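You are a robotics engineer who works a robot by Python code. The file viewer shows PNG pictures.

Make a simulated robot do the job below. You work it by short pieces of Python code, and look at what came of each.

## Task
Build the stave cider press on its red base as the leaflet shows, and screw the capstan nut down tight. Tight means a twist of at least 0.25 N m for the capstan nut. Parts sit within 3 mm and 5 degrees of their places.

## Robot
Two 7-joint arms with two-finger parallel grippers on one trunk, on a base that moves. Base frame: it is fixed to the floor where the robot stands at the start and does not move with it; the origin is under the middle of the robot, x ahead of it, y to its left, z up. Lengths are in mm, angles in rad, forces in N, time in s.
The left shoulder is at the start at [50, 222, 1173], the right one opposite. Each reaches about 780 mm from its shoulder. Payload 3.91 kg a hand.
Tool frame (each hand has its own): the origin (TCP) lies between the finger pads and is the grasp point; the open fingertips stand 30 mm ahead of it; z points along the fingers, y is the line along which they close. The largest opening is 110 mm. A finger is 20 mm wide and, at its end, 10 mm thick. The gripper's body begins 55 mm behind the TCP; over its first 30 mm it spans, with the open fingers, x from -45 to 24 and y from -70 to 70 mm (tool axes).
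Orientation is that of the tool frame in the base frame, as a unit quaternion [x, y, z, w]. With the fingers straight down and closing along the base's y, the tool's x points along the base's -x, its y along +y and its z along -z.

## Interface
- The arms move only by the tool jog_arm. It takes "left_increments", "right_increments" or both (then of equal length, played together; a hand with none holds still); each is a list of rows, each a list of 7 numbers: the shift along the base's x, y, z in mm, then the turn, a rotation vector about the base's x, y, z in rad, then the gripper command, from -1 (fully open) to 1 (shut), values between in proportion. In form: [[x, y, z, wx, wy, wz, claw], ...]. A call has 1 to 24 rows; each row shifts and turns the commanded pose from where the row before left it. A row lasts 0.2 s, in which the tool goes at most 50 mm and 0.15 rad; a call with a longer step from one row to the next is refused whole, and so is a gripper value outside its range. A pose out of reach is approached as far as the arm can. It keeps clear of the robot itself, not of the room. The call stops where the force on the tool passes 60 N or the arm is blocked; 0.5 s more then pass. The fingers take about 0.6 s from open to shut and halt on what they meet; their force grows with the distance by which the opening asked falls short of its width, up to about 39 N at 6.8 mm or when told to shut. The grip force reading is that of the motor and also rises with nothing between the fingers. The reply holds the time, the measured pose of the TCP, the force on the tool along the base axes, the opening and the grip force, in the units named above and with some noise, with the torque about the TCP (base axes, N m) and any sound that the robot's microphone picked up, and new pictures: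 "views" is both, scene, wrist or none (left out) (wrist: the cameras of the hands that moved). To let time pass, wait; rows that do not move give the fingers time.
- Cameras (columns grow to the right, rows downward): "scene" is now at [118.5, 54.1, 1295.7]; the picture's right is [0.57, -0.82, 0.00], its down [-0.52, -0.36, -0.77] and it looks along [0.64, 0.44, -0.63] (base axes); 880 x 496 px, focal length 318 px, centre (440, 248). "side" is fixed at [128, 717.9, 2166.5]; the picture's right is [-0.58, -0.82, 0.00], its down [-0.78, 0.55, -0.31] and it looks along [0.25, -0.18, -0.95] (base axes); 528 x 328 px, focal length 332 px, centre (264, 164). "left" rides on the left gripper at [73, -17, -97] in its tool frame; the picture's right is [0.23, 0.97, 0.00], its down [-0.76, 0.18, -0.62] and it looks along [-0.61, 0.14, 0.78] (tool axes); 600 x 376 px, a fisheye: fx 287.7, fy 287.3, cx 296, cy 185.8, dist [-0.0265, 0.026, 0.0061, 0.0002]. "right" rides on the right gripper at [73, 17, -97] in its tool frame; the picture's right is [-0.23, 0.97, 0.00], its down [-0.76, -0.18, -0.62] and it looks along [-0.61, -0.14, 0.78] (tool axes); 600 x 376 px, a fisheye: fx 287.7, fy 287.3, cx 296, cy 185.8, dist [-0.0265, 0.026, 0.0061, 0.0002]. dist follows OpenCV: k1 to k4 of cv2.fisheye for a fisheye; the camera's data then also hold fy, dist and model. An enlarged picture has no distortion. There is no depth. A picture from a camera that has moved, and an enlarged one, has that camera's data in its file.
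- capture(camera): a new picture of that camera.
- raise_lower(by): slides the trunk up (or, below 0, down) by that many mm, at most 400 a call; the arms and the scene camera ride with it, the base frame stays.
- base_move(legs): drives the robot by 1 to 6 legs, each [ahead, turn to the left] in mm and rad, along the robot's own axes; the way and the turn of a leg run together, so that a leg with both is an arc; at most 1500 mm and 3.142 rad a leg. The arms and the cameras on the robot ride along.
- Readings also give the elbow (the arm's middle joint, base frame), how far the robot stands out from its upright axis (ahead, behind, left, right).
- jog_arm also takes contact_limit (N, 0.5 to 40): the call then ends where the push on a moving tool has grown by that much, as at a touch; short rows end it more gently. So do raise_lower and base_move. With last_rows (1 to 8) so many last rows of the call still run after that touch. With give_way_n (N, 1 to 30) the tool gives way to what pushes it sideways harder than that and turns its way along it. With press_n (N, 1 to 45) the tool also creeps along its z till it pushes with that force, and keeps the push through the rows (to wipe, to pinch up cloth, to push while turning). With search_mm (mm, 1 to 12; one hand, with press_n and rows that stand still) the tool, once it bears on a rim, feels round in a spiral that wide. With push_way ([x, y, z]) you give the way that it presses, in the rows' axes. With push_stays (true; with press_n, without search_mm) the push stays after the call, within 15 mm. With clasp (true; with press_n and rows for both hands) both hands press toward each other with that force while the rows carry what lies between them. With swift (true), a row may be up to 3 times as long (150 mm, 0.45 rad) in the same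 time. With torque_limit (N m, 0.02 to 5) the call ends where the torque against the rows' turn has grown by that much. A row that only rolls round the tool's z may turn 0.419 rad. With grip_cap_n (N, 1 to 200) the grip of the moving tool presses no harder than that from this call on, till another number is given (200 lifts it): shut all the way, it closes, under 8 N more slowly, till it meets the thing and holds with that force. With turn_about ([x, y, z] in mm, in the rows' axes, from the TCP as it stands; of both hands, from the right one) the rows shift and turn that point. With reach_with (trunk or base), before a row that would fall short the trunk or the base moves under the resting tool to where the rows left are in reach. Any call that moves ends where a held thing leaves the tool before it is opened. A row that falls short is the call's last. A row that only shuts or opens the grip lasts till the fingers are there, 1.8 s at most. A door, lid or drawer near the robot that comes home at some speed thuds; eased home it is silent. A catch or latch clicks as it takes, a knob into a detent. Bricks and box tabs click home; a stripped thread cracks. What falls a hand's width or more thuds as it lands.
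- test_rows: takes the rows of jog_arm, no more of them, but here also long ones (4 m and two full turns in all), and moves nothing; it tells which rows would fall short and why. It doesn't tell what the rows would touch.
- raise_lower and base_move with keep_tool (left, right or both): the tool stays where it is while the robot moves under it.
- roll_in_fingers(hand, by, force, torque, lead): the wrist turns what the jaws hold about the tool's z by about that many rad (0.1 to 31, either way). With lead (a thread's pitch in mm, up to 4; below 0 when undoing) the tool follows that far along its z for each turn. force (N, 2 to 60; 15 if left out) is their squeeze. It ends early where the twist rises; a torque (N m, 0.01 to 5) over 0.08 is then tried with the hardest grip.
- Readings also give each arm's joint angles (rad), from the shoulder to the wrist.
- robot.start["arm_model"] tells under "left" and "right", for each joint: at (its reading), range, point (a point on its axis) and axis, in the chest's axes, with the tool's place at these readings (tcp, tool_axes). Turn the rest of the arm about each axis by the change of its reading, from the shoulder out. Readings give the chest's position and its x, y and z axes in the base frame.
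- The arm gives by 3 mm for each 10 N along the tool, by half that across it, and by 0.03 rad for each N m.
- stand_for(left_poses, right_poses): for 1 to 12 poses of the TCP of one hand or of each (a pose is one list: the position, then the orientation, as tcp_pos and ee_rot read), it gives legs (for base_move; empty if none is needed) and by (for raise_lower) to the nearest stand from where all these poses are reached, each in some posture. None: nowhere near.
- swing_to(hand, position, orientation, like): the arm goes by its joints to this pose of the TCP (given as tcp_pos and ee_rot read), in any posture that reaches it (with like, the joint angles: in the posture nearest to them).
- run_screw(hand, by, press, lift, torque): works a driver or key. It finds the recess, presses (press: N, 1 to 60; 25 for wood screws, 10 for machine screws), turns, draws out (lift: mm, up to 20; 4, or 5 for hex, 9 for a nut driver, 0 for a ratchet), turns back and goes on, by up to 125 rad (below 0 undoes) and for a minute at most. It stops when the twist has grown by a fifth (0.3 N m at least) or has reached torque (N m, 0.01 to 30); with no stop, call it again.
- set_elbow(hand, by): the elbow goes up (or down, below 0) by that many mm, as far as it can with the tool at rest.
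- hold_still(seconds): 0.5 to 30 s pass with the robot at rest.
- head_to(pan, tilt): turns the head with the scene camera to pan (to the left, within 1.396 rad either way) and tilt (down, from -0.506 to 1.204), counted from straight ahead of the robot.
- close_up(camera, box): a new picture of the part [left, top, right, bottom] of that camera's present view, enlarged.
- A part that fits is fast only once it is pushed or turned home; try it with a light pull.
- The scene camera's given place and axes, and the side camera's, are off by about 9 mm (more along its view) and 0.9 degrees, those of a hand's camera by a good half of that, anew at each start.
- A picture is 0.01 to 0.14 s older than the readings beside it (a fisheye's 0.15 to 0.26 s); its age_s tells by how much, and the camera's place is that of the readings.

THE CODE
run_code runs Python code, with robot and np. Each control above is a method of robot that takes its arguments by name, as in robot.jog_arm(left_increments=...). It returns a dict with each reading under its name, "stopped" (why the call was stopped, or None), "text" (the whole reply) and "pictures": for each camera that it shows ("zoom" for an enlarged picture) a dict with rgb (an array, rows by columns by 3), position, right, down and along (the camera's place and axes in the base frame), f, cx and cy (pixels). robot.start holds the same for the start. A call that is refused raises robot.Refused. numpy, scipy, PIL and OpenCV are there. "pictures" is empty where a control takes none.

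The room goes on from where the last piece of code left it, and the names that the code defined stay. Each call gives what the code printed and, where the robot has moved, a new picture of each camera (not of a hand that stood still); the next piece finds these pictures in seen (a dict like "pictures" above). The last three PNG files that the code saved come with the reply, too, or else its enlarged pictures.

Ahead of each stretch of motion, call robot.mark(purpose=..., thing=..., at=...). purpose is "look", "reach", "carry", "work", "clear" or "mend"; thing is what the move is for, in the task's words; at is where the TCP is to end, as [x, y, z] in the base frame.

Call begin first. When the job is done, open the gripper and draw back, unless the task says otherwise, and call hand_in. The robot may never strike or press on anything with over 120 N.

Request:
begin()

```text
The code runs in /workdir/runs/start0.
t: 0.0
left_tcp_pos: [186.8, 208.7, 1243.9]
left_ee_rot: [-0.001, 1.0, 0.0, 0.001]
left_contact_force: [-0.2, 0.5, 0.2]
left_ft_torque: [-0.02, -0.02, 0.03]
left_gripper_width: 110.1
left_finger_force: 0.1
left_joint angles: [0.147, 2.244, 0.846, 2.227, -0.421, 1.73, -2.112]
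left_elbow: [34.5, 446.2, 1371.4]
right_tcp_pos: [341.0, -20.8, 1198.4]
right_ee_rot: [0.001, 1.0, 0.0, 0.0]
right_contact_force: [0.0, 0.3, -0.2]
right_ft_torque: [-0.01, 0.01, -0.03]
right_gripper_width: 110.0
right_finger_force: 0.1
right_joint angles: [2.047, 0.316, -1.381, 1.712, -1.059, 1.815, -1.637]
right_elbow: [306.9, -297.0, 1308.8]
trunk travel left (down, up): [-415.0, 68.0]
robot x, y, heading: [2.2, -1.5, -0.002]
stands out: [386.0, 293.0, 515.0, 354.0]
chest position: [-0.7, -0.6, 1173.0]
chest axes: [[1.0, 0.0, 0.0], [0.0, 1.0, 0.0], [0.0, 0.0, 1.0]]
head pan, tilt: [0.604, 0.686]
at 0 s; pictures: scene, right, left, side
```

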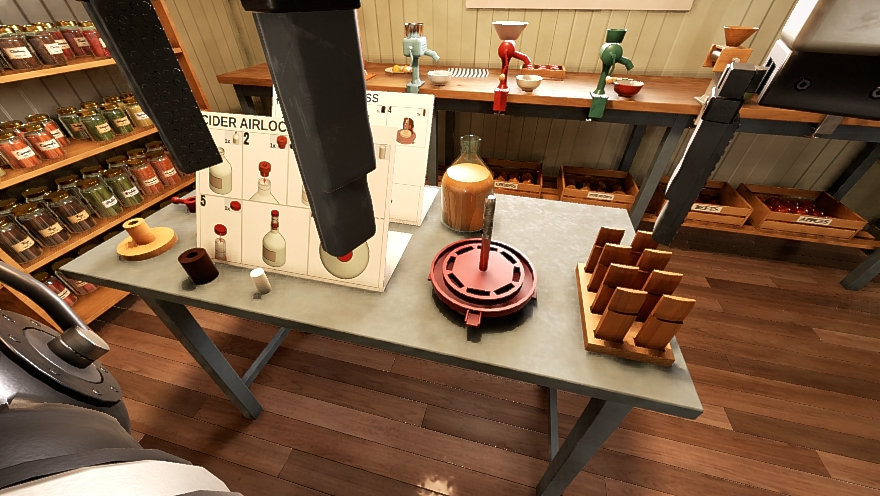

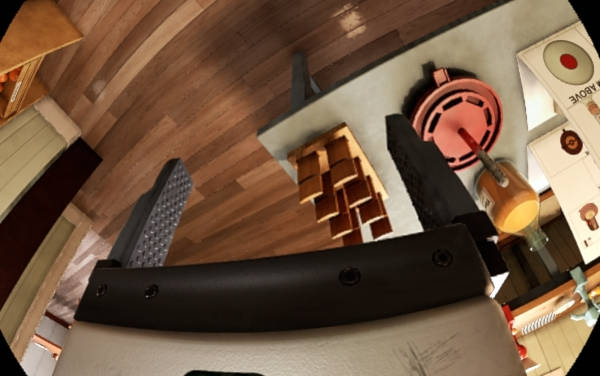

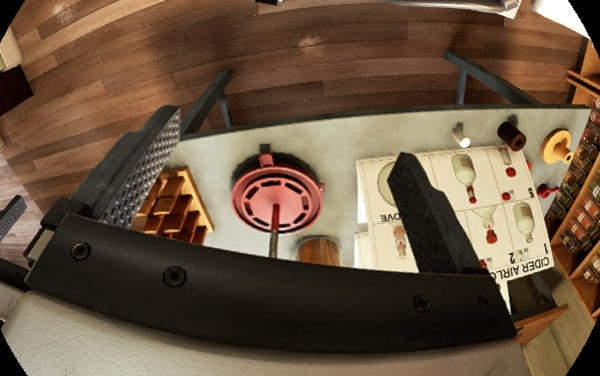

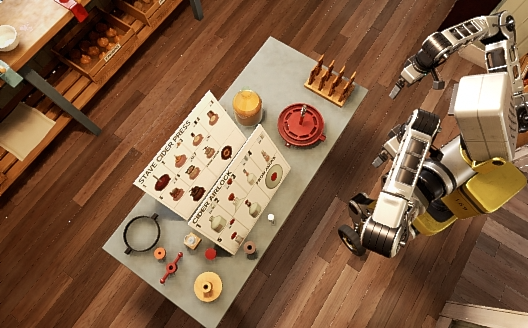

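```python
from PIL import Image
import cv2
def sv(p,name):
    Image.fromarray(np.asarray(p['rgb']).astype(np.uint8)).save(name)
r=robot.close_up(camera='side',box=[125,85,255,225]); sv(r['pictures']['zoom'],'a.png'); print(r['text'], r['pictures']['zoom']['rgb'].shape)
r=robot.close_up(camera='side',box=[110,200,290,320]); sv(r['pictures']['zoom'],'b.png')
r=robot.close_up(camera='side',box=[220,40,380,160]); sv(r['pictures']['zoom'],'c.png')
print(robot.start.keys())
print(robot.start['arm_model'])
```

```text
2.34 times; it has an f, cx and cy of its own (328, 528, 3)
dict_keys(['stopped', 'text', 't', 'left_tcp_pos', 'left_ee_rot', 'left_contact_force', 'left_ft_torque', 'left_gripper_width', 'left_finger_force', 'left_joint angles', 'left_elbow', 'right_tcp_pos', 'right_ee_rot', 'right_contact_force', 'right_ft_torque', 'right_gripper_width', 'right_finger_force', 'right_joint angles', 'right_elbow', 'trunk travel left (down, up)', 'robot x, y, heading', 'stands out', 'chest position', 'chest axes', 'head pan, tilt', 'pictures', 'arm_model'])
{'left': {'at': [0.14573, 2.24432, 0.84631, 2.22687, -0.42115, 1.73032, -2.11098], 'range': [[-1.15192, 2.96706], [-0.40143, 2.56563], [-2.56563, 2.56563], [0.03491, 2.51327], [-2.86234, 2.86234], [-2.00713, 2.00713], [-3.00197, 3.00197]], 'point': [[50.0, 157.8, 0.0], [50.0, 222.2, 0.0], [41.9, 292.0, 55.1], [34.5, 445.5, 197.1], [86.8, 374.2, 229.8], [186.1, 208.3, 260.9], [186.1, 208.3, 205.9]], 'axis': [[0.0, -1.0, 0.0], [0.9894, 0.0, 0.1452], [0.0906, -0.7817, -0.6171], [0.8161, 0.4134, -0.4038], [-0.5075, 0.8469, -0.1588], [0.8578, 0.514, -0.0002], [0.0002, 0.0001, 1.0]], 'slides': [False, False, False, False, False, False, False], 'tcp': [186.1, 208.3, 70.9], 'tool_axes': [[-1.0, 0.0004, 0.0002], [0.0004, 1.0, -0.0001],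 [-0.0002, -0.0001, -1.0]]}, 'right': {'at': [2.04692, 0.31608, -1.38125, 1.71217, -1.05994, 1.81532, -1.63625], 'range': [[-1.15192, 2.96706], [-0.40143, 2.56563], [-2.56563, 2.56563], [0.03491, 2.51327], [-2.86234, 2.86234], [-2.00713, 2.00713], [-3.00197, 3.00197]], 'point': [[50.0, -157.8, 0.0], [50.0, -222.2, 0.0], [125.4, -250.0, 38.9], [305.1, -296.1, 135.8], [328.3, -210.4, 167.7], [340.8, -20.8, 215.2], [340.8, -20.8, 160.2]], 'axis': [[0.0, -1.0, 0.0], [0.4583, 0.0, -0.8888], [0.8448, -0.3108, 0.4356], [-0.5021, -0.1791, 0.846], [0.064, 0.9679, 0.2429], [-0.9978, 0.066, -0.0003], [0.0003, 0.0008, -1.0]], 'slides': [False, False, False, False, False, False, False], 'tcp': [340.9, -20.7, 25.2], 'tool_axes': [[-1.0, 0.0006, -0.0003], [0.0006, 1.0, 0.0008], [0.0003, 0.0008, -1.0]]}}
at 0 s; pictures: a.png, b.png, c.png
```

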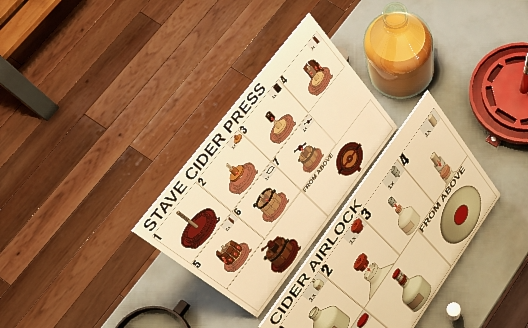

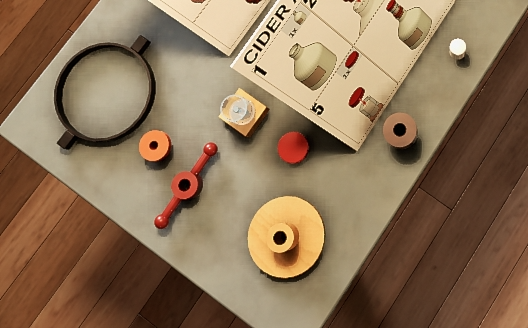

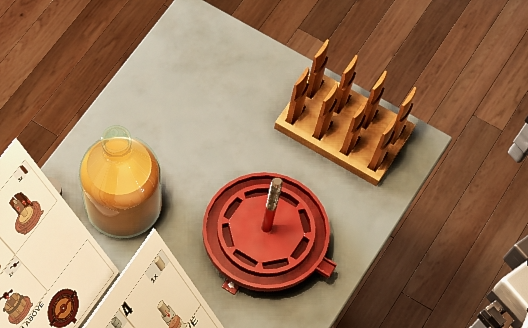

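```python
S=robot.start['pictures']
for k,p in S.items(): print(k,{a:(b if a!='rgb' else b.shape) for a,b in p.items()})
def zoom(cam,box):
    r=robot.close_up(camera=cam,box=[float(b) for b in box]); return r['pictures']['zoom']
z=zoom('side',[130,140,218,194.67]); print({a:(b if a!='rgb' else b.shape) for a,b in z.items()})
def Kmat(p): return np.array([[p['f'],0,p['cx']],[0,p['f'],p['cy']],[0,0,1.]])
def Rmat(p): return np.array([p['right'],p['down'],p['along']],float)
def mosaic(cam,ref,box,s=6):
    W=int((box[2]-box[0])*s);H=int((box[3]-box[1])*s)
    h,w=ref['rgb'].shape[:2]
    tw,th=w/s,h/s
    out=np.zeros((H,W,3),np.float32);wt=np.zeros((H,W,1),np.float32)
    nx=int(np.ceil((box[2]-box[0]-tw)/(tw*0.9)))+1; ny=int(np.ceil((box[3]-box[1]-th)/(th*0.9)))+1
    K=np.array([[ref['f']*s,0,(ref['cx']-box[0])*s],[0,ref['f']*s,(ref['cy']-box[1])*s],[0,0,1]])
    for x in np.linspace(box[0],box[2]-tw,max(nx,1)):
        for y in np.linspace(box[1],box[3]-th,max(ny,1)):
            z=zoom(cam,[x,y,x+tw,y+th])
            Hm=K@Rmat(ref)@Rmat(z).T@np.linalg.inv(Kmat(z))
            out+=cv2.warpPerspective(z['rgb'].astype(np.float32),Hm,(W,H))
            wt[...,0]+=cv2.warpPerspective(np.ones(z['rgb'].shape[:2],np.float32),Hm,(W,H))
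    d=dict(ref); d.update(rgb=(out/np.maximum(wt,1e-3)).clip(0,255).astype(np.uint8),f=K[0,0],cx=K[0,2],cy=K[1,2]); return d
M=mosaic('side',S['side'],[125,85,255,225]); sv(M,'a.png')
```

```text
scene {'position': array([ 118.5,   54.1, 1295.7]), 'right': array([ 0.5676, -0.8233,  0.    ]), 'down': array([-0.5214, -0.3594, -0.7739]), 'along': array([ 0.6372,  0.4393, -0.6332]), 'f': 318.1, 'cx': 440.0, 'cy': 248.0, 'age_s': 0.021, 'rgb': (496, 880, 3)}
right {'position': array([ 268.5,   -4.6, 1293.6]), 'right': array([0.2273, 0.9738, 0.0014]), 'down': array([ 0.7612, -0.1786,  0.6235]), 'along': array([ 0.6074, -0.1406, -0.7819]), 'f': 287.7, 'cx': 296.0, 'cy': 185.8, 'fy': 287.3, 'dist': array([-0.0265,  0.026 ,  0.0061,  0.0002]), 'model': 'fisheye', 'age_s': 0.225, 'rgb': (376, 600, 3)}
left {'position': array([ 112.5,  190.5, 1340.8]), 'right': array([-2.273e-01,  9.738e-01,  7.000e-04]), 'down': array([0.7619, 0.1774, 0.6229]), 'along': array([ 0.6065,  0.1422, -0.7823]), 'f': 287.7, 'cx': 296.0, 'cy': 185.8, 'fy': 287.3, 'dist': array([-0.0265,  0.026 ,  0.0061,  0.0002]), 'model': 'fisheye', 'age_s': 0.199, 'rgb': (376, 600, 3)}
side {'position': array([ 128. ,  717.9, 2166.5]), 'right': array([-0.5785, -0.8157,  0.    ]), 'down': array([-0.7761,  0.5503, -0.308 ]), 'along': array([ 0.2512, -0.1782, -0.9514]), 'f': 331.5, 'cx': 264.0, 'cy': 164.0, 'age_s': 0.094, 'rgb': (328, 528, 3)}
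{'position': array([ 128. ,  717.9, 2166.5]), 'right': array([-0.5785, -0.8157,  0.    ]), 'down': array([-0.7761,  0.5503, -0.308 ]), 'along': array([ 0.2512, -0.1782, -0.9514]), 'f': 1988.0, 'cx': 803.7, 'cy': 143.9, 'age_s': 0.094, 'rgb': (328, 528, 3)}
at 0 s; pictures: a.png
```

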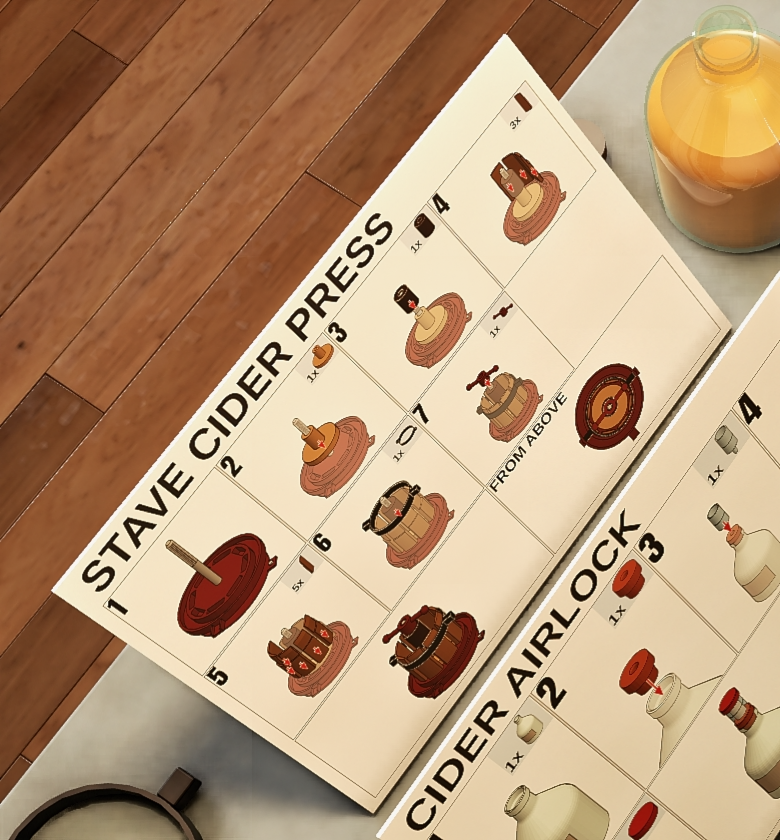

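```python
src=np.float32([[52,591],[507,34],[733,332],[374,814]])
W,H=1800,1500
Hm=cv2.getPerspectiveTransform(src,np.float32([[0,0],[W,0],[W,H],[0,H]]))
L=cv2.warpPerspective(M['rgb'],Hm,(W,H),flags=cv2.INTER_CUBIC)
Image.fromarray(L[:1050]).save('a.png');Image.fromarray(L[950:]).save('b.png')
```

```text
at 0 s; pictures: a.png, b.png
```

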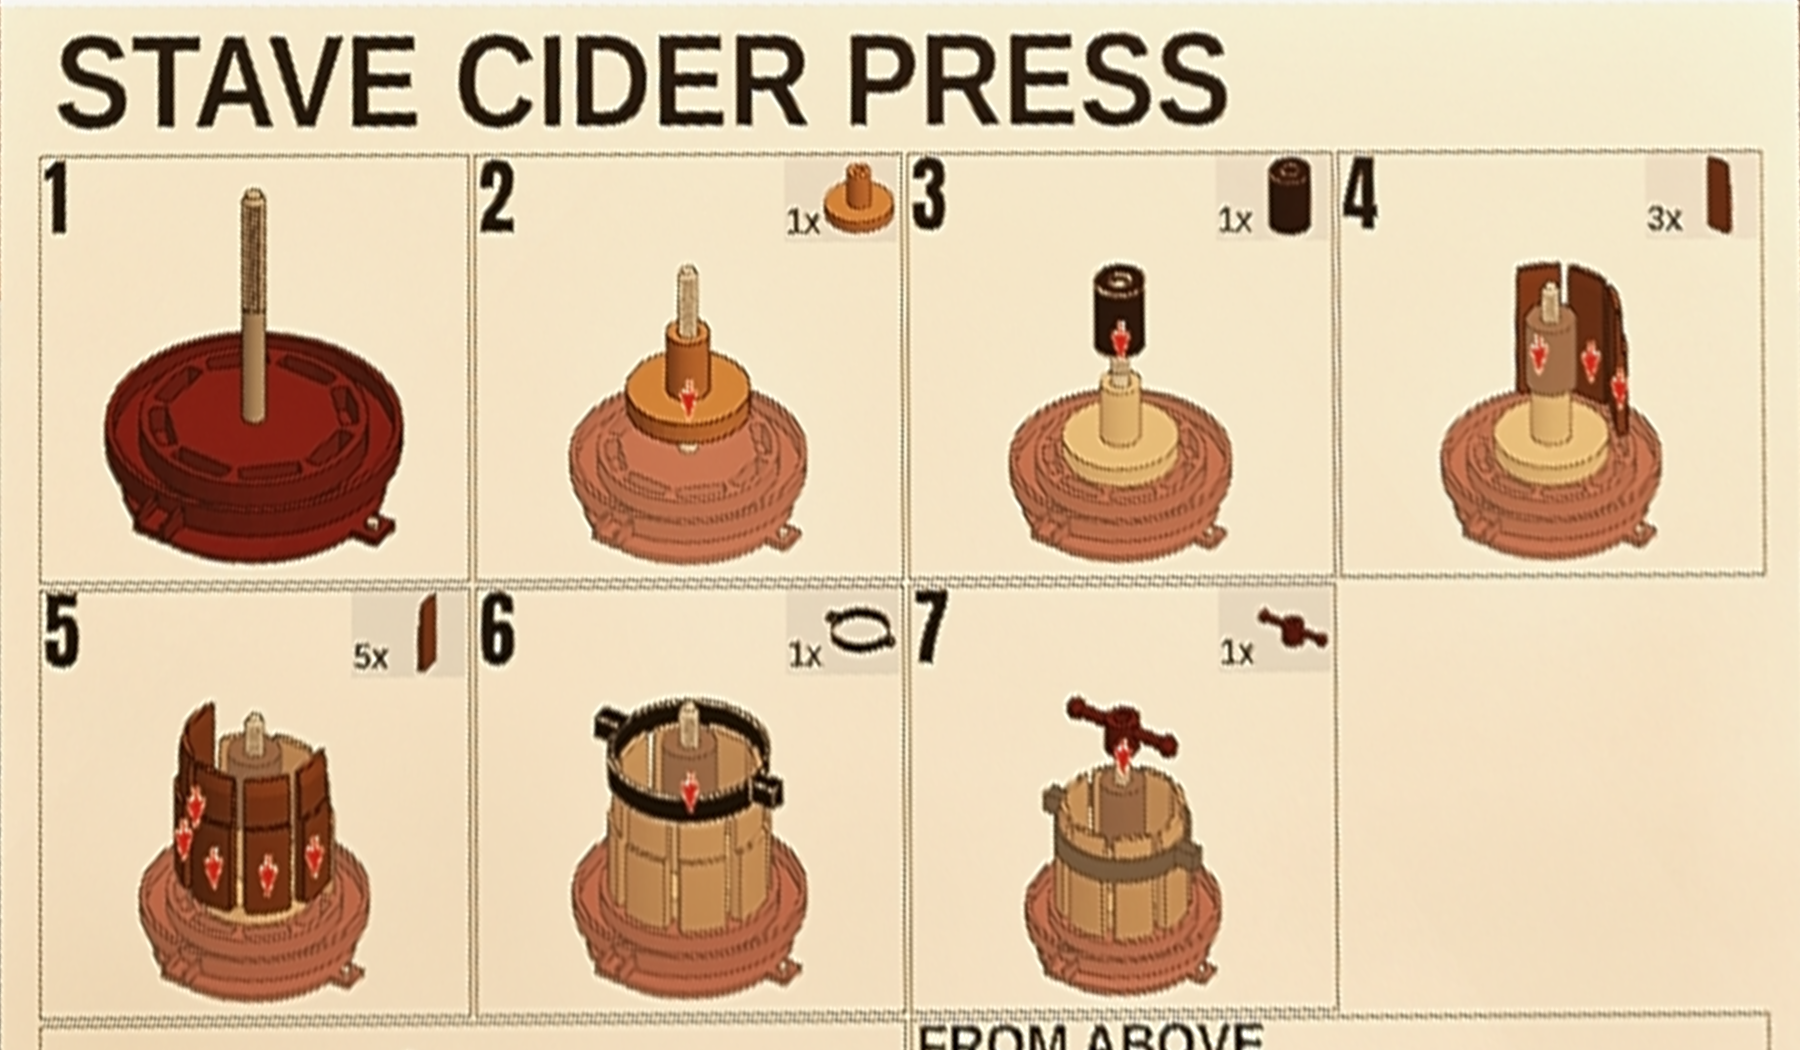

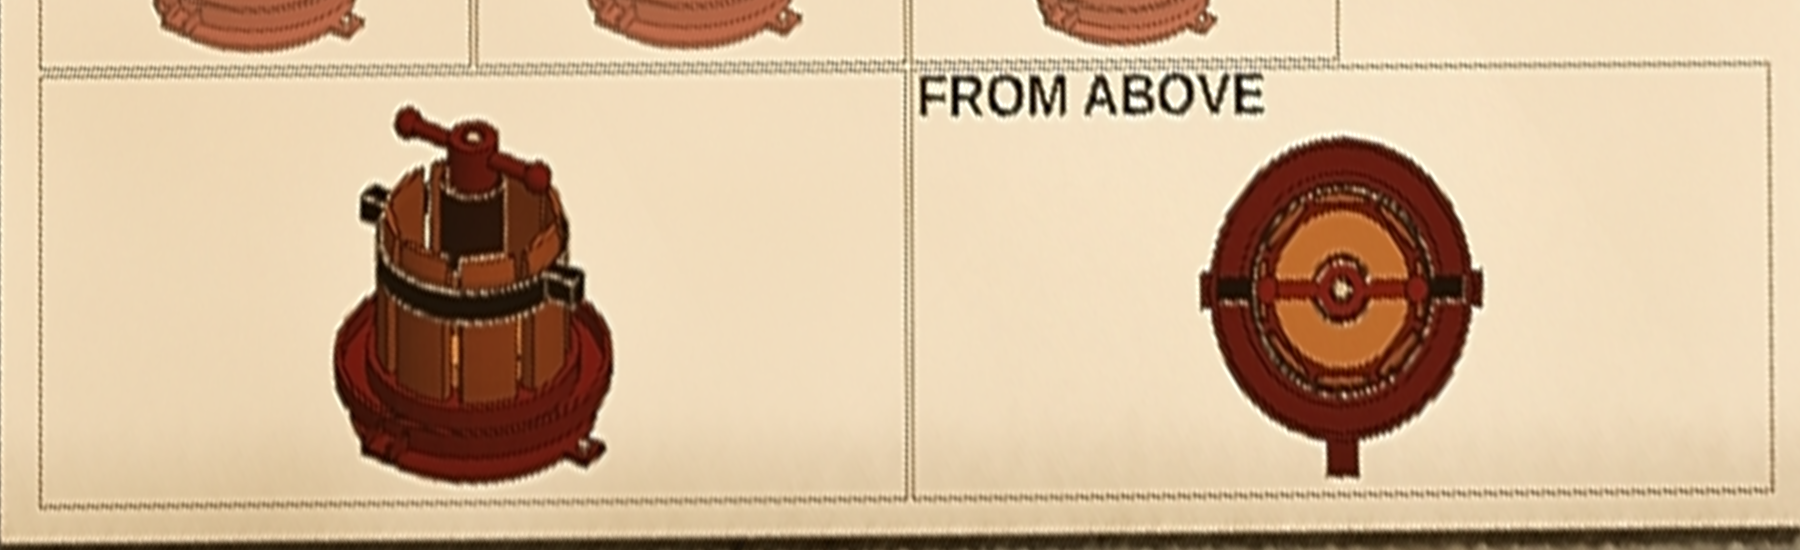

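```python
M1=mosaic('side',S['side'],[255,30,375,160]); sv(M1,'a.png')
M2=mosaic('side',S['side'],[95,195,290,328]); sv(M2,'b.png')
M3=mosaic('scene',S['scene'],[415,180,715,425]); sv(M3,'c.png')
```

```text
at 0 s; pictures: a.png, b.png, c.png
```

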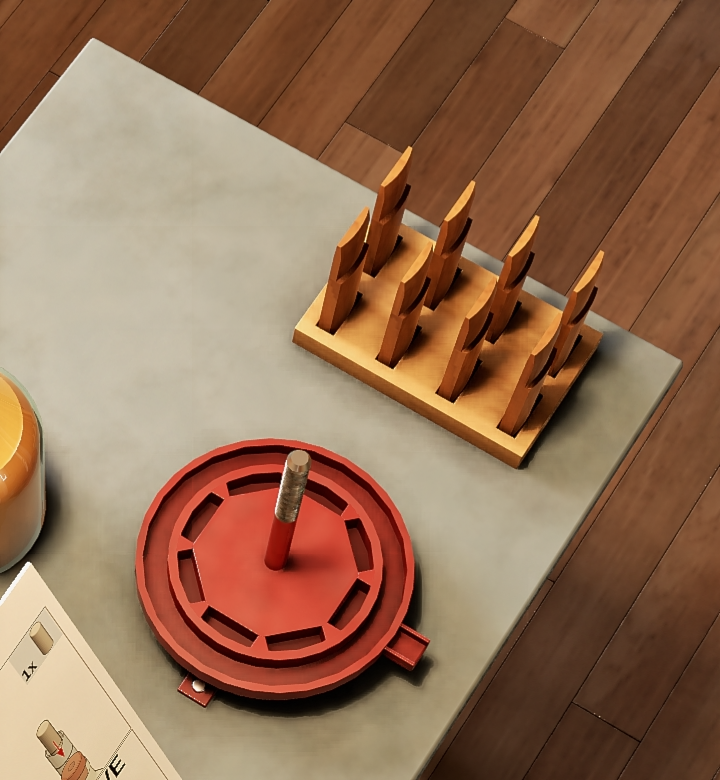

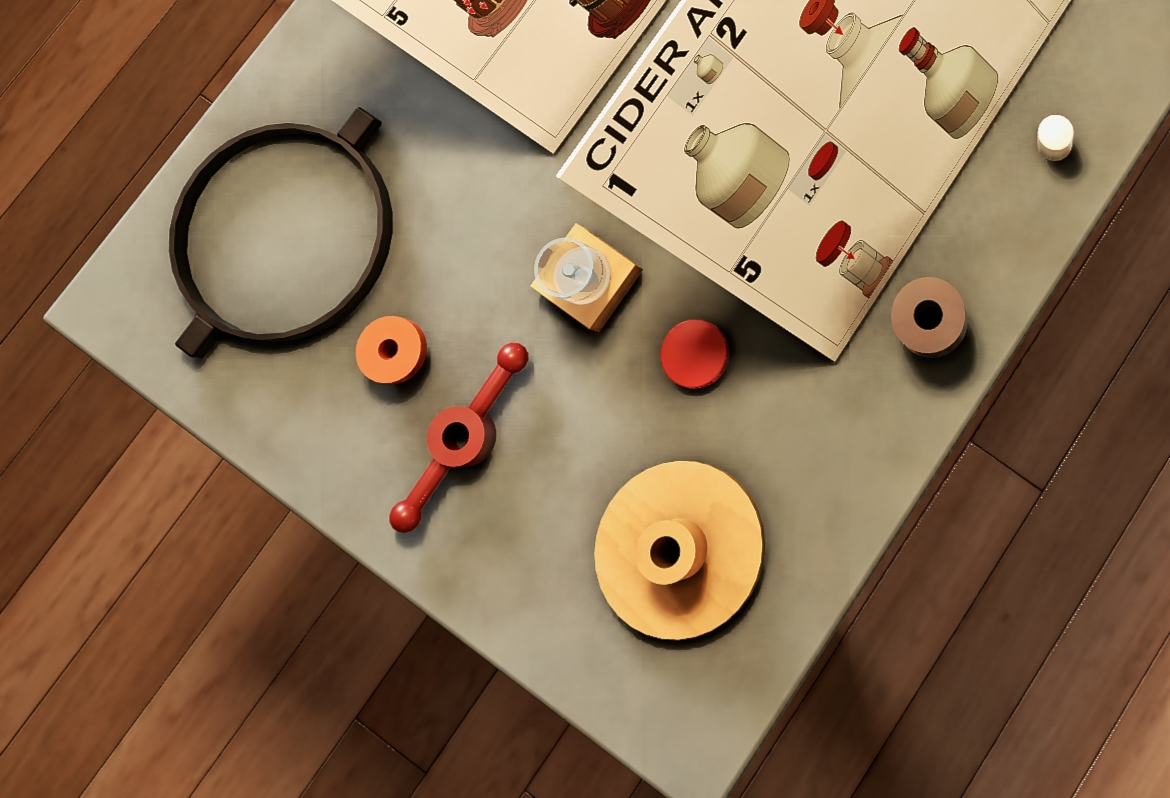

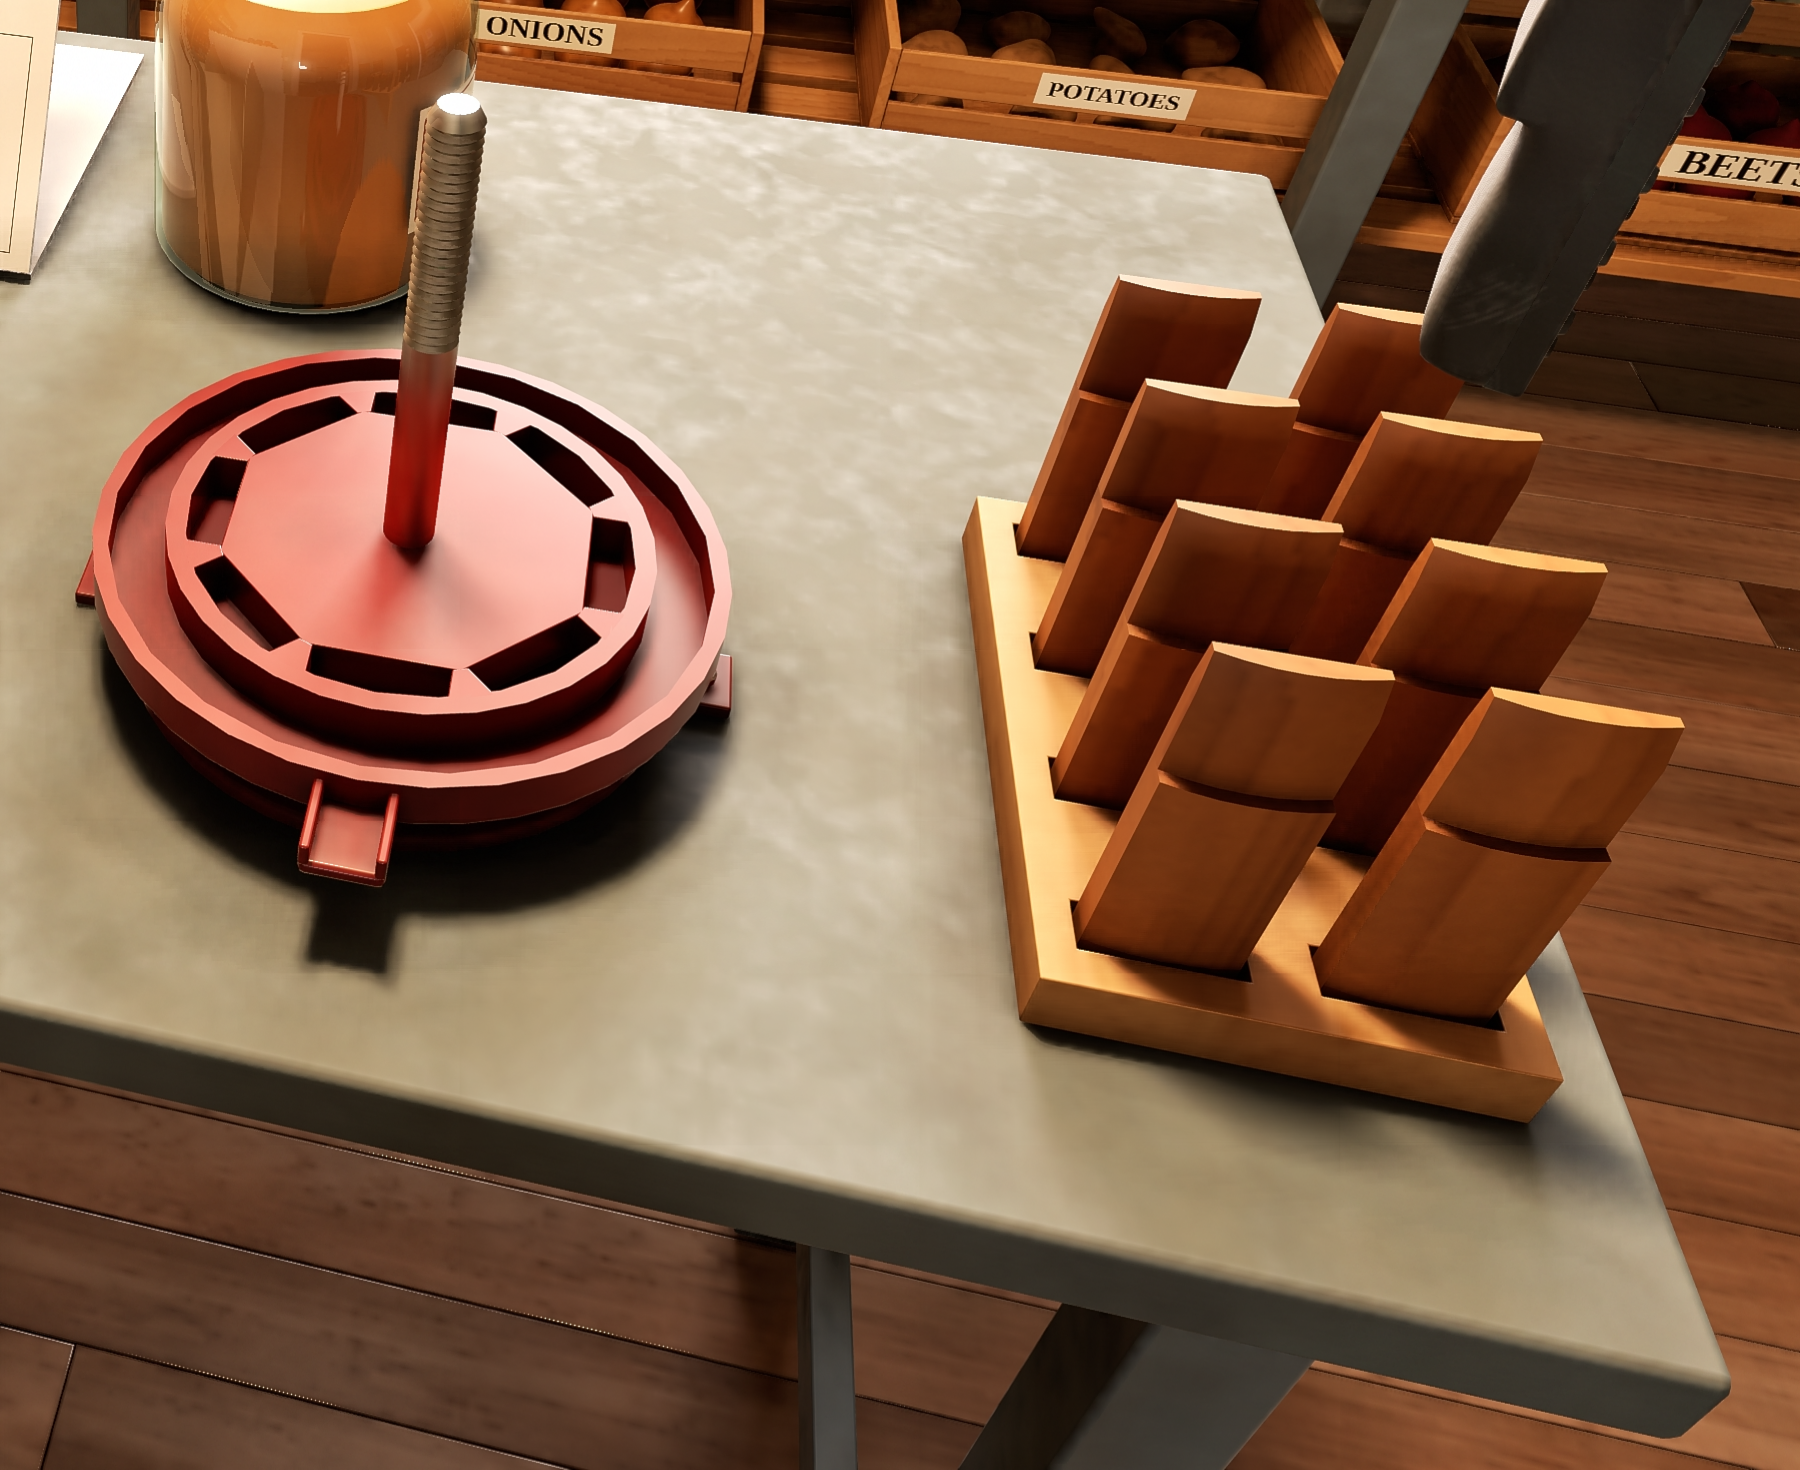

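```python
ZL=zoom('left',[130,130,350,268]); sv(ZL,'a.png')
ZR=zoom('right',[270,50,540,250]); sv(ZR,'b.png')
M4=mosaic('scene',S['scene'],[40,80,450,320],s=4); sv(M4,'c.png')
for z in (ZL,ZR): print({a:(b if a!='rgb' else b.shape) for a,b in z.items()})
```

```text
{'position': array([ 112.5,  190.5, 1340.8]), 'right': array([-2.273e-01,  9.738e-01,  7.000e-04]), 'down': array([0.7619, 0.1774, 0.6229]), 'along': array([ 0.6065,  0.1422, -0.7823]), 'f': 686.2, 'cx': 465.2, 'cy': 261.3, 'age_s': 0.199, 'rgb': (600, 600, 3)}
{'position': array([ 268.5,   -4.6, 1293.6]), 'right': array([0.2273, 0.9738, 0.0014]), 'down': array([ 0.7612, -0.1786,  0.6235]), 'along': array([ 0.6074, -0.1406, -0.7819]), 'f': 438.8, 'cx': 43.1, 'cy': 387.5, 'age_s': 0.225, 'rgb': (600, 600, 3)}
at 0 s; pictures: a.png, b.png, c.png
```

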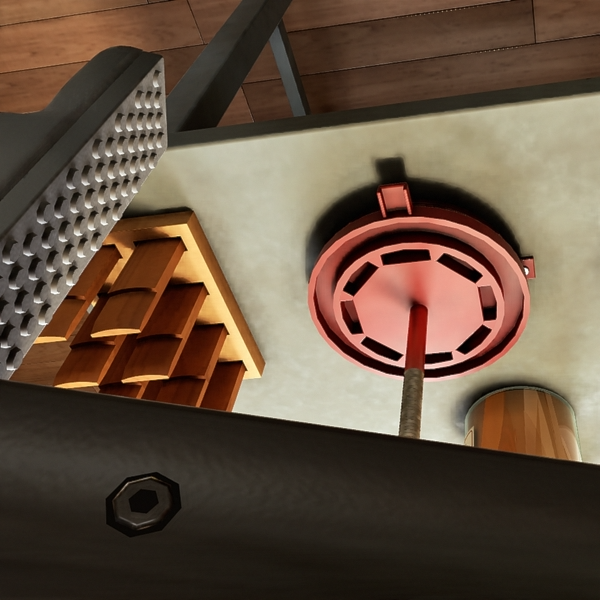

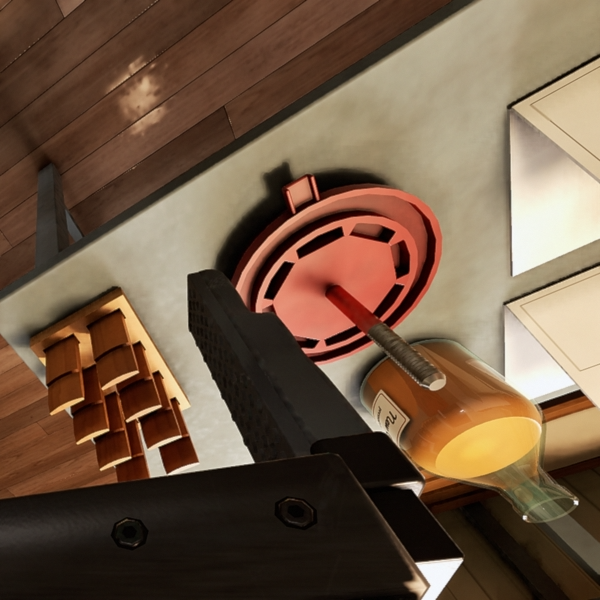

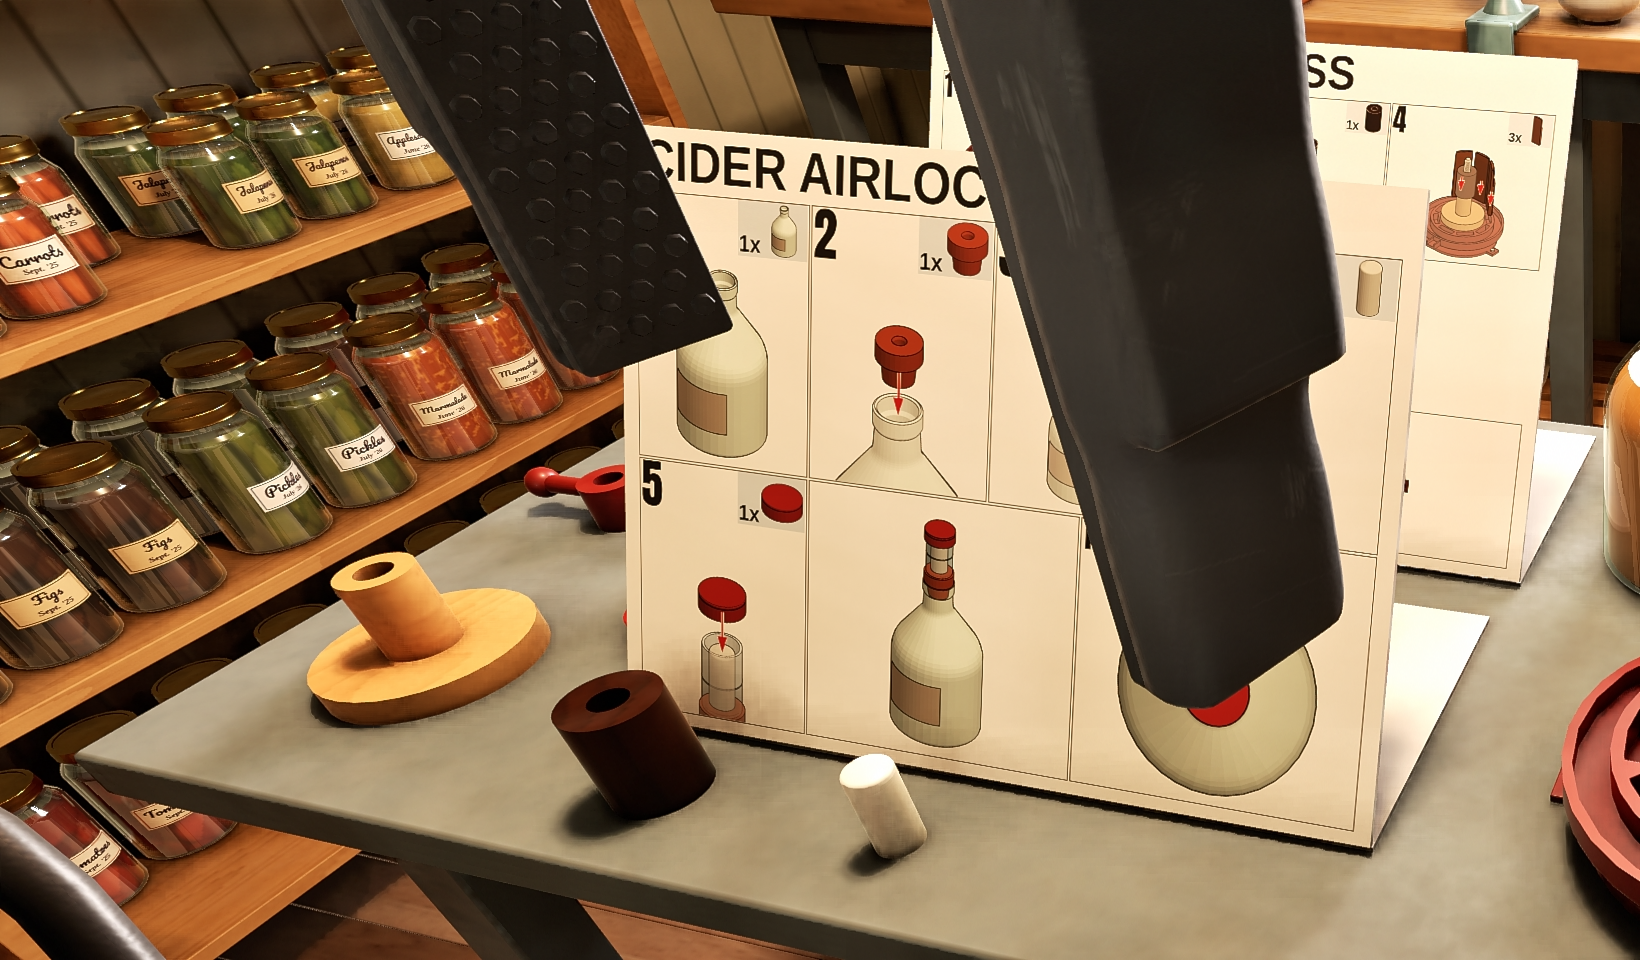

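```python
from scipy.spatial.transform import Rotation as Rot
from scipy.optimize import least_squares
np.set_printoptions(precision=2,suppress=True,linewidth=160)
def ortho(R):
    u,_,v=np.linalg.svd(R); return u@v
def corr(p,e):
    # e: 3 shift (camera axes, mm), 3 rotation (camera axes, rad)
    R=ortho(Rmat(p)); d=dict(p); d['position']=np.array(p['position'])+R.T@e[:3]
    R2=Rot.from_rotvec(e[3:6]).as_matrix()@R
    d['right'],d['down'],d['along']=R2; return d
def proj(p,X):
    X=np.asarray(X,float); c=(X-p['position'])@Rmat(p).T
    if p.get('model')=='fisheye':
        r=np.hypot(c[...,0],c[...,1]); th=np.arctan2(r,c[...,2]); k=p['dist']
        td=th*(1+k[0]*th**2+k[1]*th**4+k[2]*th**6+k[3]*th**8)
        return np.stack([p['f']*td*c[...,0]/r+p['cx'],p['fy']*td*c[...,1]/r+p['cy']],-1)
    return np.stack([p['f']*c[...,0]/c[...,2]+p['cx'],p['f']*c[...,1]/c[...,2]+p['cy']],-1)
def ray(p,uv):
    d=Rmat(p).T@np.array([(uv[0]-p['cx'])/p['f'],(uv[1]-p['cy'])/p['f'],1]); return d/np.linalg.norm(d)
def onz(p,uv,z):
    d=ray(p,uv); return p['position']+d*(z-p['position'][2])/d[2]
def tri(obs):
    A=np.zeros((3,3));b=np.zeros(3)
    for p,uv in obs:
        d=ray(p,uv);P=np.eye(3)-np.outer(d,d);A+=P;b+=P@p['position']
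    return np.linalg.solve(A,b)
P={'M':(M,'side'),'M1':(M1,'side'),'M2':(M2,'side'),'M3':(M3,'scene'),'M4':(M4,'scene'),'ZL':(ZL,'left'),'ZR':(ZR,'right')}
O={'spin':{'M1':(299,458),'M3':(459,103),'ZR':(437,384)},
'rackFL':{'M1':(523,456),'M3':(1040,977),'ZL':(193,211),'ZR':(121,292)},
'rackBL':{'M1':(294,328),'M3':(978,496),'ZL':(261,377),'ZR':(190,406)},
'rackFR':{'M1':(603,334),'M3':(1563,1079),'ZR':(31,345)},
'tFR':{'M1':(682,362),'M3':(1731,1385)},'tBR':{'M1':(93,38),'M3':(1268,176)},
'plate':{'M2':(665,551),'M4':(373,571)},'spacer':{'M2':(928,315),'M4':(608,700)},'white':{'M2':(1055,131),'M4':(867,771)},
'ball':{'M2':(405,517),'M4':(541,481)},'nut':{'M2':(455,436),'M4':(610,479)},'leafA':{'M1':(29,563),'M4':(1430,189)},'leafP':{'M':(507,34),'M4':(1579,60)},
's0il':{'M3':(313,645),'M1':(329,622),'ZL':(431,261),'ZR':(344,236)},
's0ir':{'M3':(453,669),'M1':(357,579),'ZL':(383,265),'ZR':(299,260)},
'st0bl':{'M3':(1214,642),'M1':(529,354),'ZL':(140,333),'ZR':(138,375)},
'st1br':{'M3':(1682,717),'M1':(600,250),'ZR':(51,415)},
}
cams=['side','scene','left','right']
def bundle(O):
    names=list(O); X0=np.array([tri([(P[k][0],uv) for k,uv in O[n].items()]) for n in names])
    def res(v):
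        E=dict(zip(cams,v[:24].reshape(4,6))); X=v[24:].reshape(-1,3); r=[]
        C={k:corr(p,E[c]) for k,(p,c) in P.items()}
        for n,x in zip(names,X):
            for k,uv in O[n].items(): r+=list((proj(C[k],x)-uv)/1.5)
        for c in cams:
            s=1 if c in('side','scene') else .55
            r+=list(E[c][:3]/(6*s))+list(E[c][3:]/(0.009*s))
        return np.array(r)
    s=least_squares(res,np.r_[np.zeros(24),X0.ravel()],x_scale='jac')
    E=dict(zip(cams,s.x[:24].reshape(4,6))); X=dict(zip(names,s.x[24:].reshape(-1,3)))
    for n,x0 in zip(names,X0): print(n,X[n],x0,[np.round(proj(corr(P[k][0],E[P[k][1]]),X[n])-uv,1).tolist() for k,uv in O[n].items()])
    for c in cams: print(c,E[c][:3],np.degrees(E[c][3:]))
    return E,X
E,X=bundle(O)
```

```text
spin [ 529.43  240.8  1037.59] [ 531.53  240.64 1033.22] [[0.1, -0.3], [-0.0, 0.3], [0.5, 0.6]]
rackFL [495.54  33.64 859.01] [500.09  31.11 846.81] [[-0.7, 2.3], [-0.9, 2.3], [-4.0, 8.2], [1.6, 1.2]]
rackBL [680.93 101.96 857.64] [683.48 102.03 854.13] [[-0.2, -0.1], [-0.1, -0.5], [-0.7, -2.1], [-0.0, 0.8]]
rackFR [539.57 -82.11 859.14] [541.52 -84.24 854.59] [[0.2, 0.7], [-0.3, -0.1], [-1.7, 1.6]]
tFR [ 493.55 -128.97  836.31] [ 495.82 -134.06  828.35] [[0.0, -0.0], [-0.0, 0.0]]
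tBR [995.85  59.38 836.05] [995.39  60.16 832.96] [[-0.0, 0.1], [0.0, -0.0]]
plate [213.22 918.11 906.59] [206.74 917.78 904.3 ] [[0.2, 0.3], [0.2, -0.2]]
spacer [234.67 711.72 899.72] [229.22 712.37 896.88] [[-0.1, -0.3], [-0.1, 0.1]]
white [281.57 578.98 887.71] [277.39 580.08 883.9 ] [[0.4, 0.9], [0.5, -0.4]]
ball [ 327.43 1045.71  863.39] [ 320.27 1045.21  860.78] [[0.0, 0.1], [0.1, -0.1]]
nut [349.88 994.12 870.75] [342.99 993.93 868.24] [[-0.2, -0.5], [-0.4, 0.3]]
leafA [ 544.7   439.64 1104.89] [ 541.95  441.92 1103.13] [[0.0, -0.7], [-0.4, 0.3]]
leafP [ 760.23  511.9  1104.52] [ 756.55  514.25 1102.7 ] [[-0.0, 0.0], [0.0, -0.0]]
s0il [468.63 240.07 886.76] [471.84 241.27 880.91] [[0.6, -0.5], [-0.1, 0.4], [0.6, -1.2], [-0.0, -0.6]]
s0ir [484.02 202.39 885.52] [487.4  203.1  879.32] [[0.2, -0.1], [0.2, -1.0], [1.3, -0.4], [-0.2, -0.9]]
st0bl [527.41  30.11 960.95] [530.36  29.05 958.44] [[0.7, -1.4], [0.0, -1.8], [1.9, -4.5], [0.2, -2.4]]
st1br [560.73 -62.58 961.72] [562.1  -64.4  959.19] [[-0.1, -0.0], [0.1, -0.2], [-0.5, -0.1]]
side [ 1.28 -6.47 -5.38] [-0.04  0.09 -0.45]
scene [-1.46 -1.02  6.68] [-0.11  0.04 -0.21]
left [-2.55 -0.83  3.98] [-0.08  0.24  0.33]
right [ 0.75 -2.13 -4.93] [-0.01 -0.13  0.09]
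at 0 s; pictures: none, as the robot has not moved
```

```python
M5=mosaic('side',S['side'],[320,0,528,280],s=4); sv(M5,'a.png')
C={k:corr(p,E[c]) for k,(p,c) in P.items()}
th=np.arctan2(*(X['tBR']-X['tFR'])[[1,0]]);print(np.degrees(th))
U=np.array([np.cos(th),np.sin(th),0]);V=np.array([-np.sin(th),np.cos(th),0]);Zv=np.array([0,0,1.])
def uv_(x): return np.array([x@U,x@V,x[2]])
for n in X: print(n,uv_(X[n]))
for n,px,z in [('hoop',(281,233),850),('lug1',(359,124),852),('lug2',(195,335),852),('bung',(388,349),870),('airl',(566,270),920),('cap',(694,353),850),('tBL',(44,318),836),('leafA bl',(835,361),838),('leafA tl',(557,176),1105),('leafP bl',(553,153),838),('ball2',(513,357),863)]:
    x=onz(C['M2'],px,z);print(n,x,uv_(x))
x=onz(C['M'],(52,591),1105);print('leafP tl',x,uv_(x))
sc=corr(S['scene'],E['scene'])
for n,px in [('legFL foot',(255,417)),('legFR foot',(545,496))]:
    x=onz(sc,px,0);print(n,x,uv_(x))
```

```text
20.55482294328292
spin [ 580.27   39.59 1037.59]
rackFL [ 475.8  -142.49  859.01]
rackBL [ 673.38 -143.61  857.64]
rackFR [ 476.39 -266.33  859.14]
tFR [ 416.85 -294.05  836.31]
tBR [ 953.3  -294.05  836.05]
plate [522.   784.8  906.59]
spacer [469.61 584.02 899.72]
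white [466.92 443.26 887.71]
ball [673.73 864.17 863.39]
nut [676.65 807.98 870.75]
leafA [ 664.39  220.4  1104.89]
leafP [ 891.56  212.39 1104.52]
s0il [523.08  60.25 886.76]
s0ir [524.27  19.56 885.52]
st0bl [ 504.4  -156.98  960.95]
st1br [ 503.06 -255.47  961.72]
hoop [ 529.33 1026.05  850.  ] [855.88 774.88 850.  ]
lug1 [561.05 948.27 852.  ] [858.27 690.92 852.  ]
lug2 [ 504.34 1102.47  852.  ] [859.31 855.21 852.  ]
bung [ 419.96 1001.79  870.  ] [744.96 790.56 870.  ]
airl [385.55 877.67 920.  ] [669.16 686.42 920.  ]
cap [307.05 847.48 850.  ] [585.06 685.71 850.  ]
tBL [ 576.25 1182.31  836.  ] [954.67 904.72 836.  ]
leafA bl [250.99 777.17 838.  ] [507.88 639.57 838.  ]
leafA tl [ 392.64  831.54 1105.  ] [ 659.6   640.75 1105.  ]
leafP bl [472.64 854.98 838.  ] [742.73 634.6  838.  ]
ball2 [370.66 941.13 863.  ] [677.49 751.07 863.  ]
leafP tl [ 613.38  906.97 1105.  ] [ 892.77  633.87 1105.  ]
legFL foot [160.96 965.49   0.  ] [489.7  847.51   0.  ]
legFR foot [558.51 -54.99  -0.  ] [ 503.64 -247.59   -0.  ]
at 0 s; pictures: a.png
```

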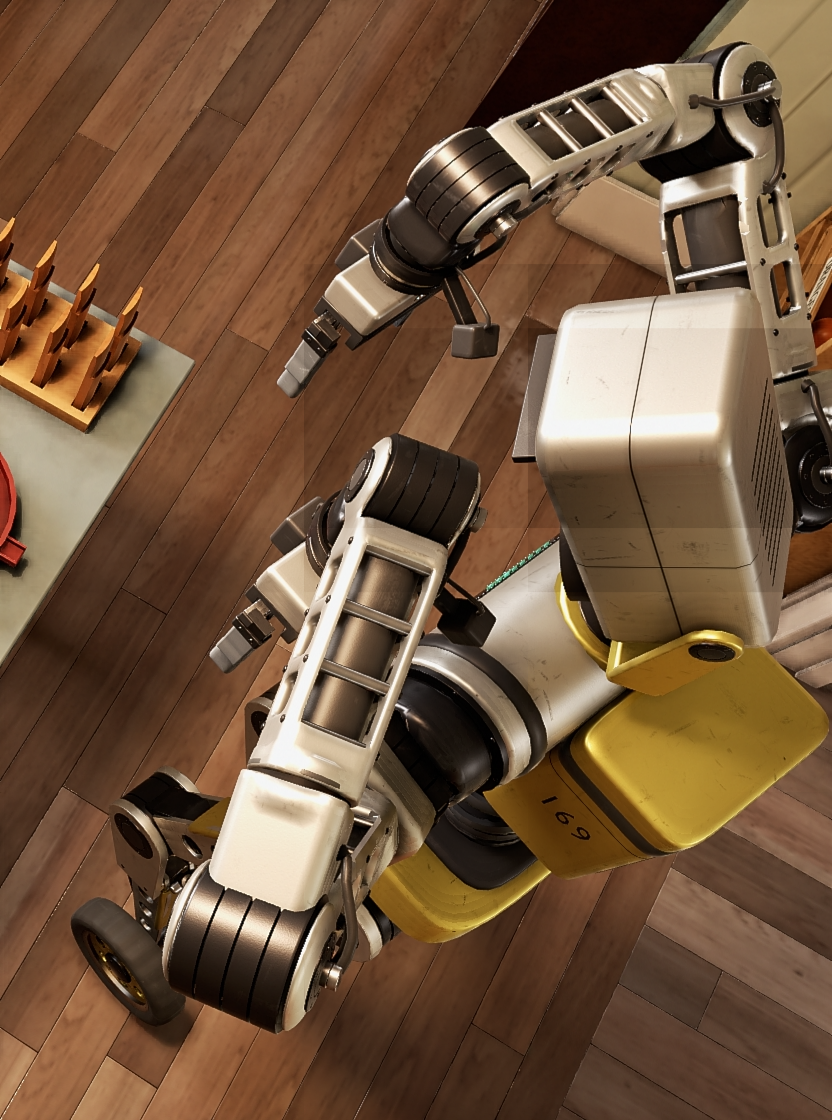

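```python
C5=corr(M5,E['side'])
for n,px,zs in [('wheel',(123,962),[80,100,120]),('knee',(135,830),[350,400,450,500]),('kneeR',(262,722),[350,400,450,500]),('hipL',(365,920),[600,650,700,750]),('pelvis corner',(435,938),[650,700,750,800]),('torso ring L',(530,790),[850,900,950,1000]),('torso ring front',(420,640),[850,900,950,1000])]:
    print(n,[onz(C5,px,z).round() for z in zs])
im=M5['rgb'].copy()
def drawc(im,p,c,r,col=(0,255,0),n=72,t=1):
    a=np.linspace(0,2*np.pi,n);pts=proj(p,np.array(c)+r*np.c_[np.cos(a),np.sin(a),0*a])
    cv2.polylines(im,[((pts-0.5)*16).astype(np.int32)],False,col,t,cv2.LINE_AA,4)
drawc(im,C5,[0,0,836],200);drawc(im,C5,[0,0,836],150);drawc(im,C5,[0,0,836],100);drawc(im,C5,[0,0,700],200,(0,255,255))
Image.fromarray(im).save('a.png')
sv(zoom('left',[230,0,600,150]),'b.png')
sv(zoom('right',[300,0,600,150]),'c.png')
```

```text
wheel [array([-29., 180.,  80.]), array([-28., 185., 100.]), array([-26., 190., 120.])]
knee [array([119., 119., 350.]), array([119., 135., 400.]), array([119., 152., 450.]), array([120., 168., 500.])]
kneeR [array([ 131., -128.,  350.]), array([ 131., -105.,  400.]), array([131., -82., 450.]), array([131., -59., 500.])]
hipL [array([-118.,   52.,  600.]), array([-110.,   73.,  650.]), array([-102.,   94.,  700.]), array([-94., 115., 750.])]
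pelvis corner [array([-171.,   23.,  650.]), array([-161.,   45.,  700.]), array([-151.,   68.,  750.]), array([-141.,   91.,  800.])]
torso ring L [array([-81., -69., 850.]), array([-73., -39., 900.]), array([-65., -10., 950.]), array([ -57.,   20., 1000.])]
torso ring front [array([101., -92., 850.]), array([102., -62., 900.]), array([103., -31., 950.]), array([ 104.,   -1., 1000.])]
at 0 s; pictures: a.png, b.png, c.png
```

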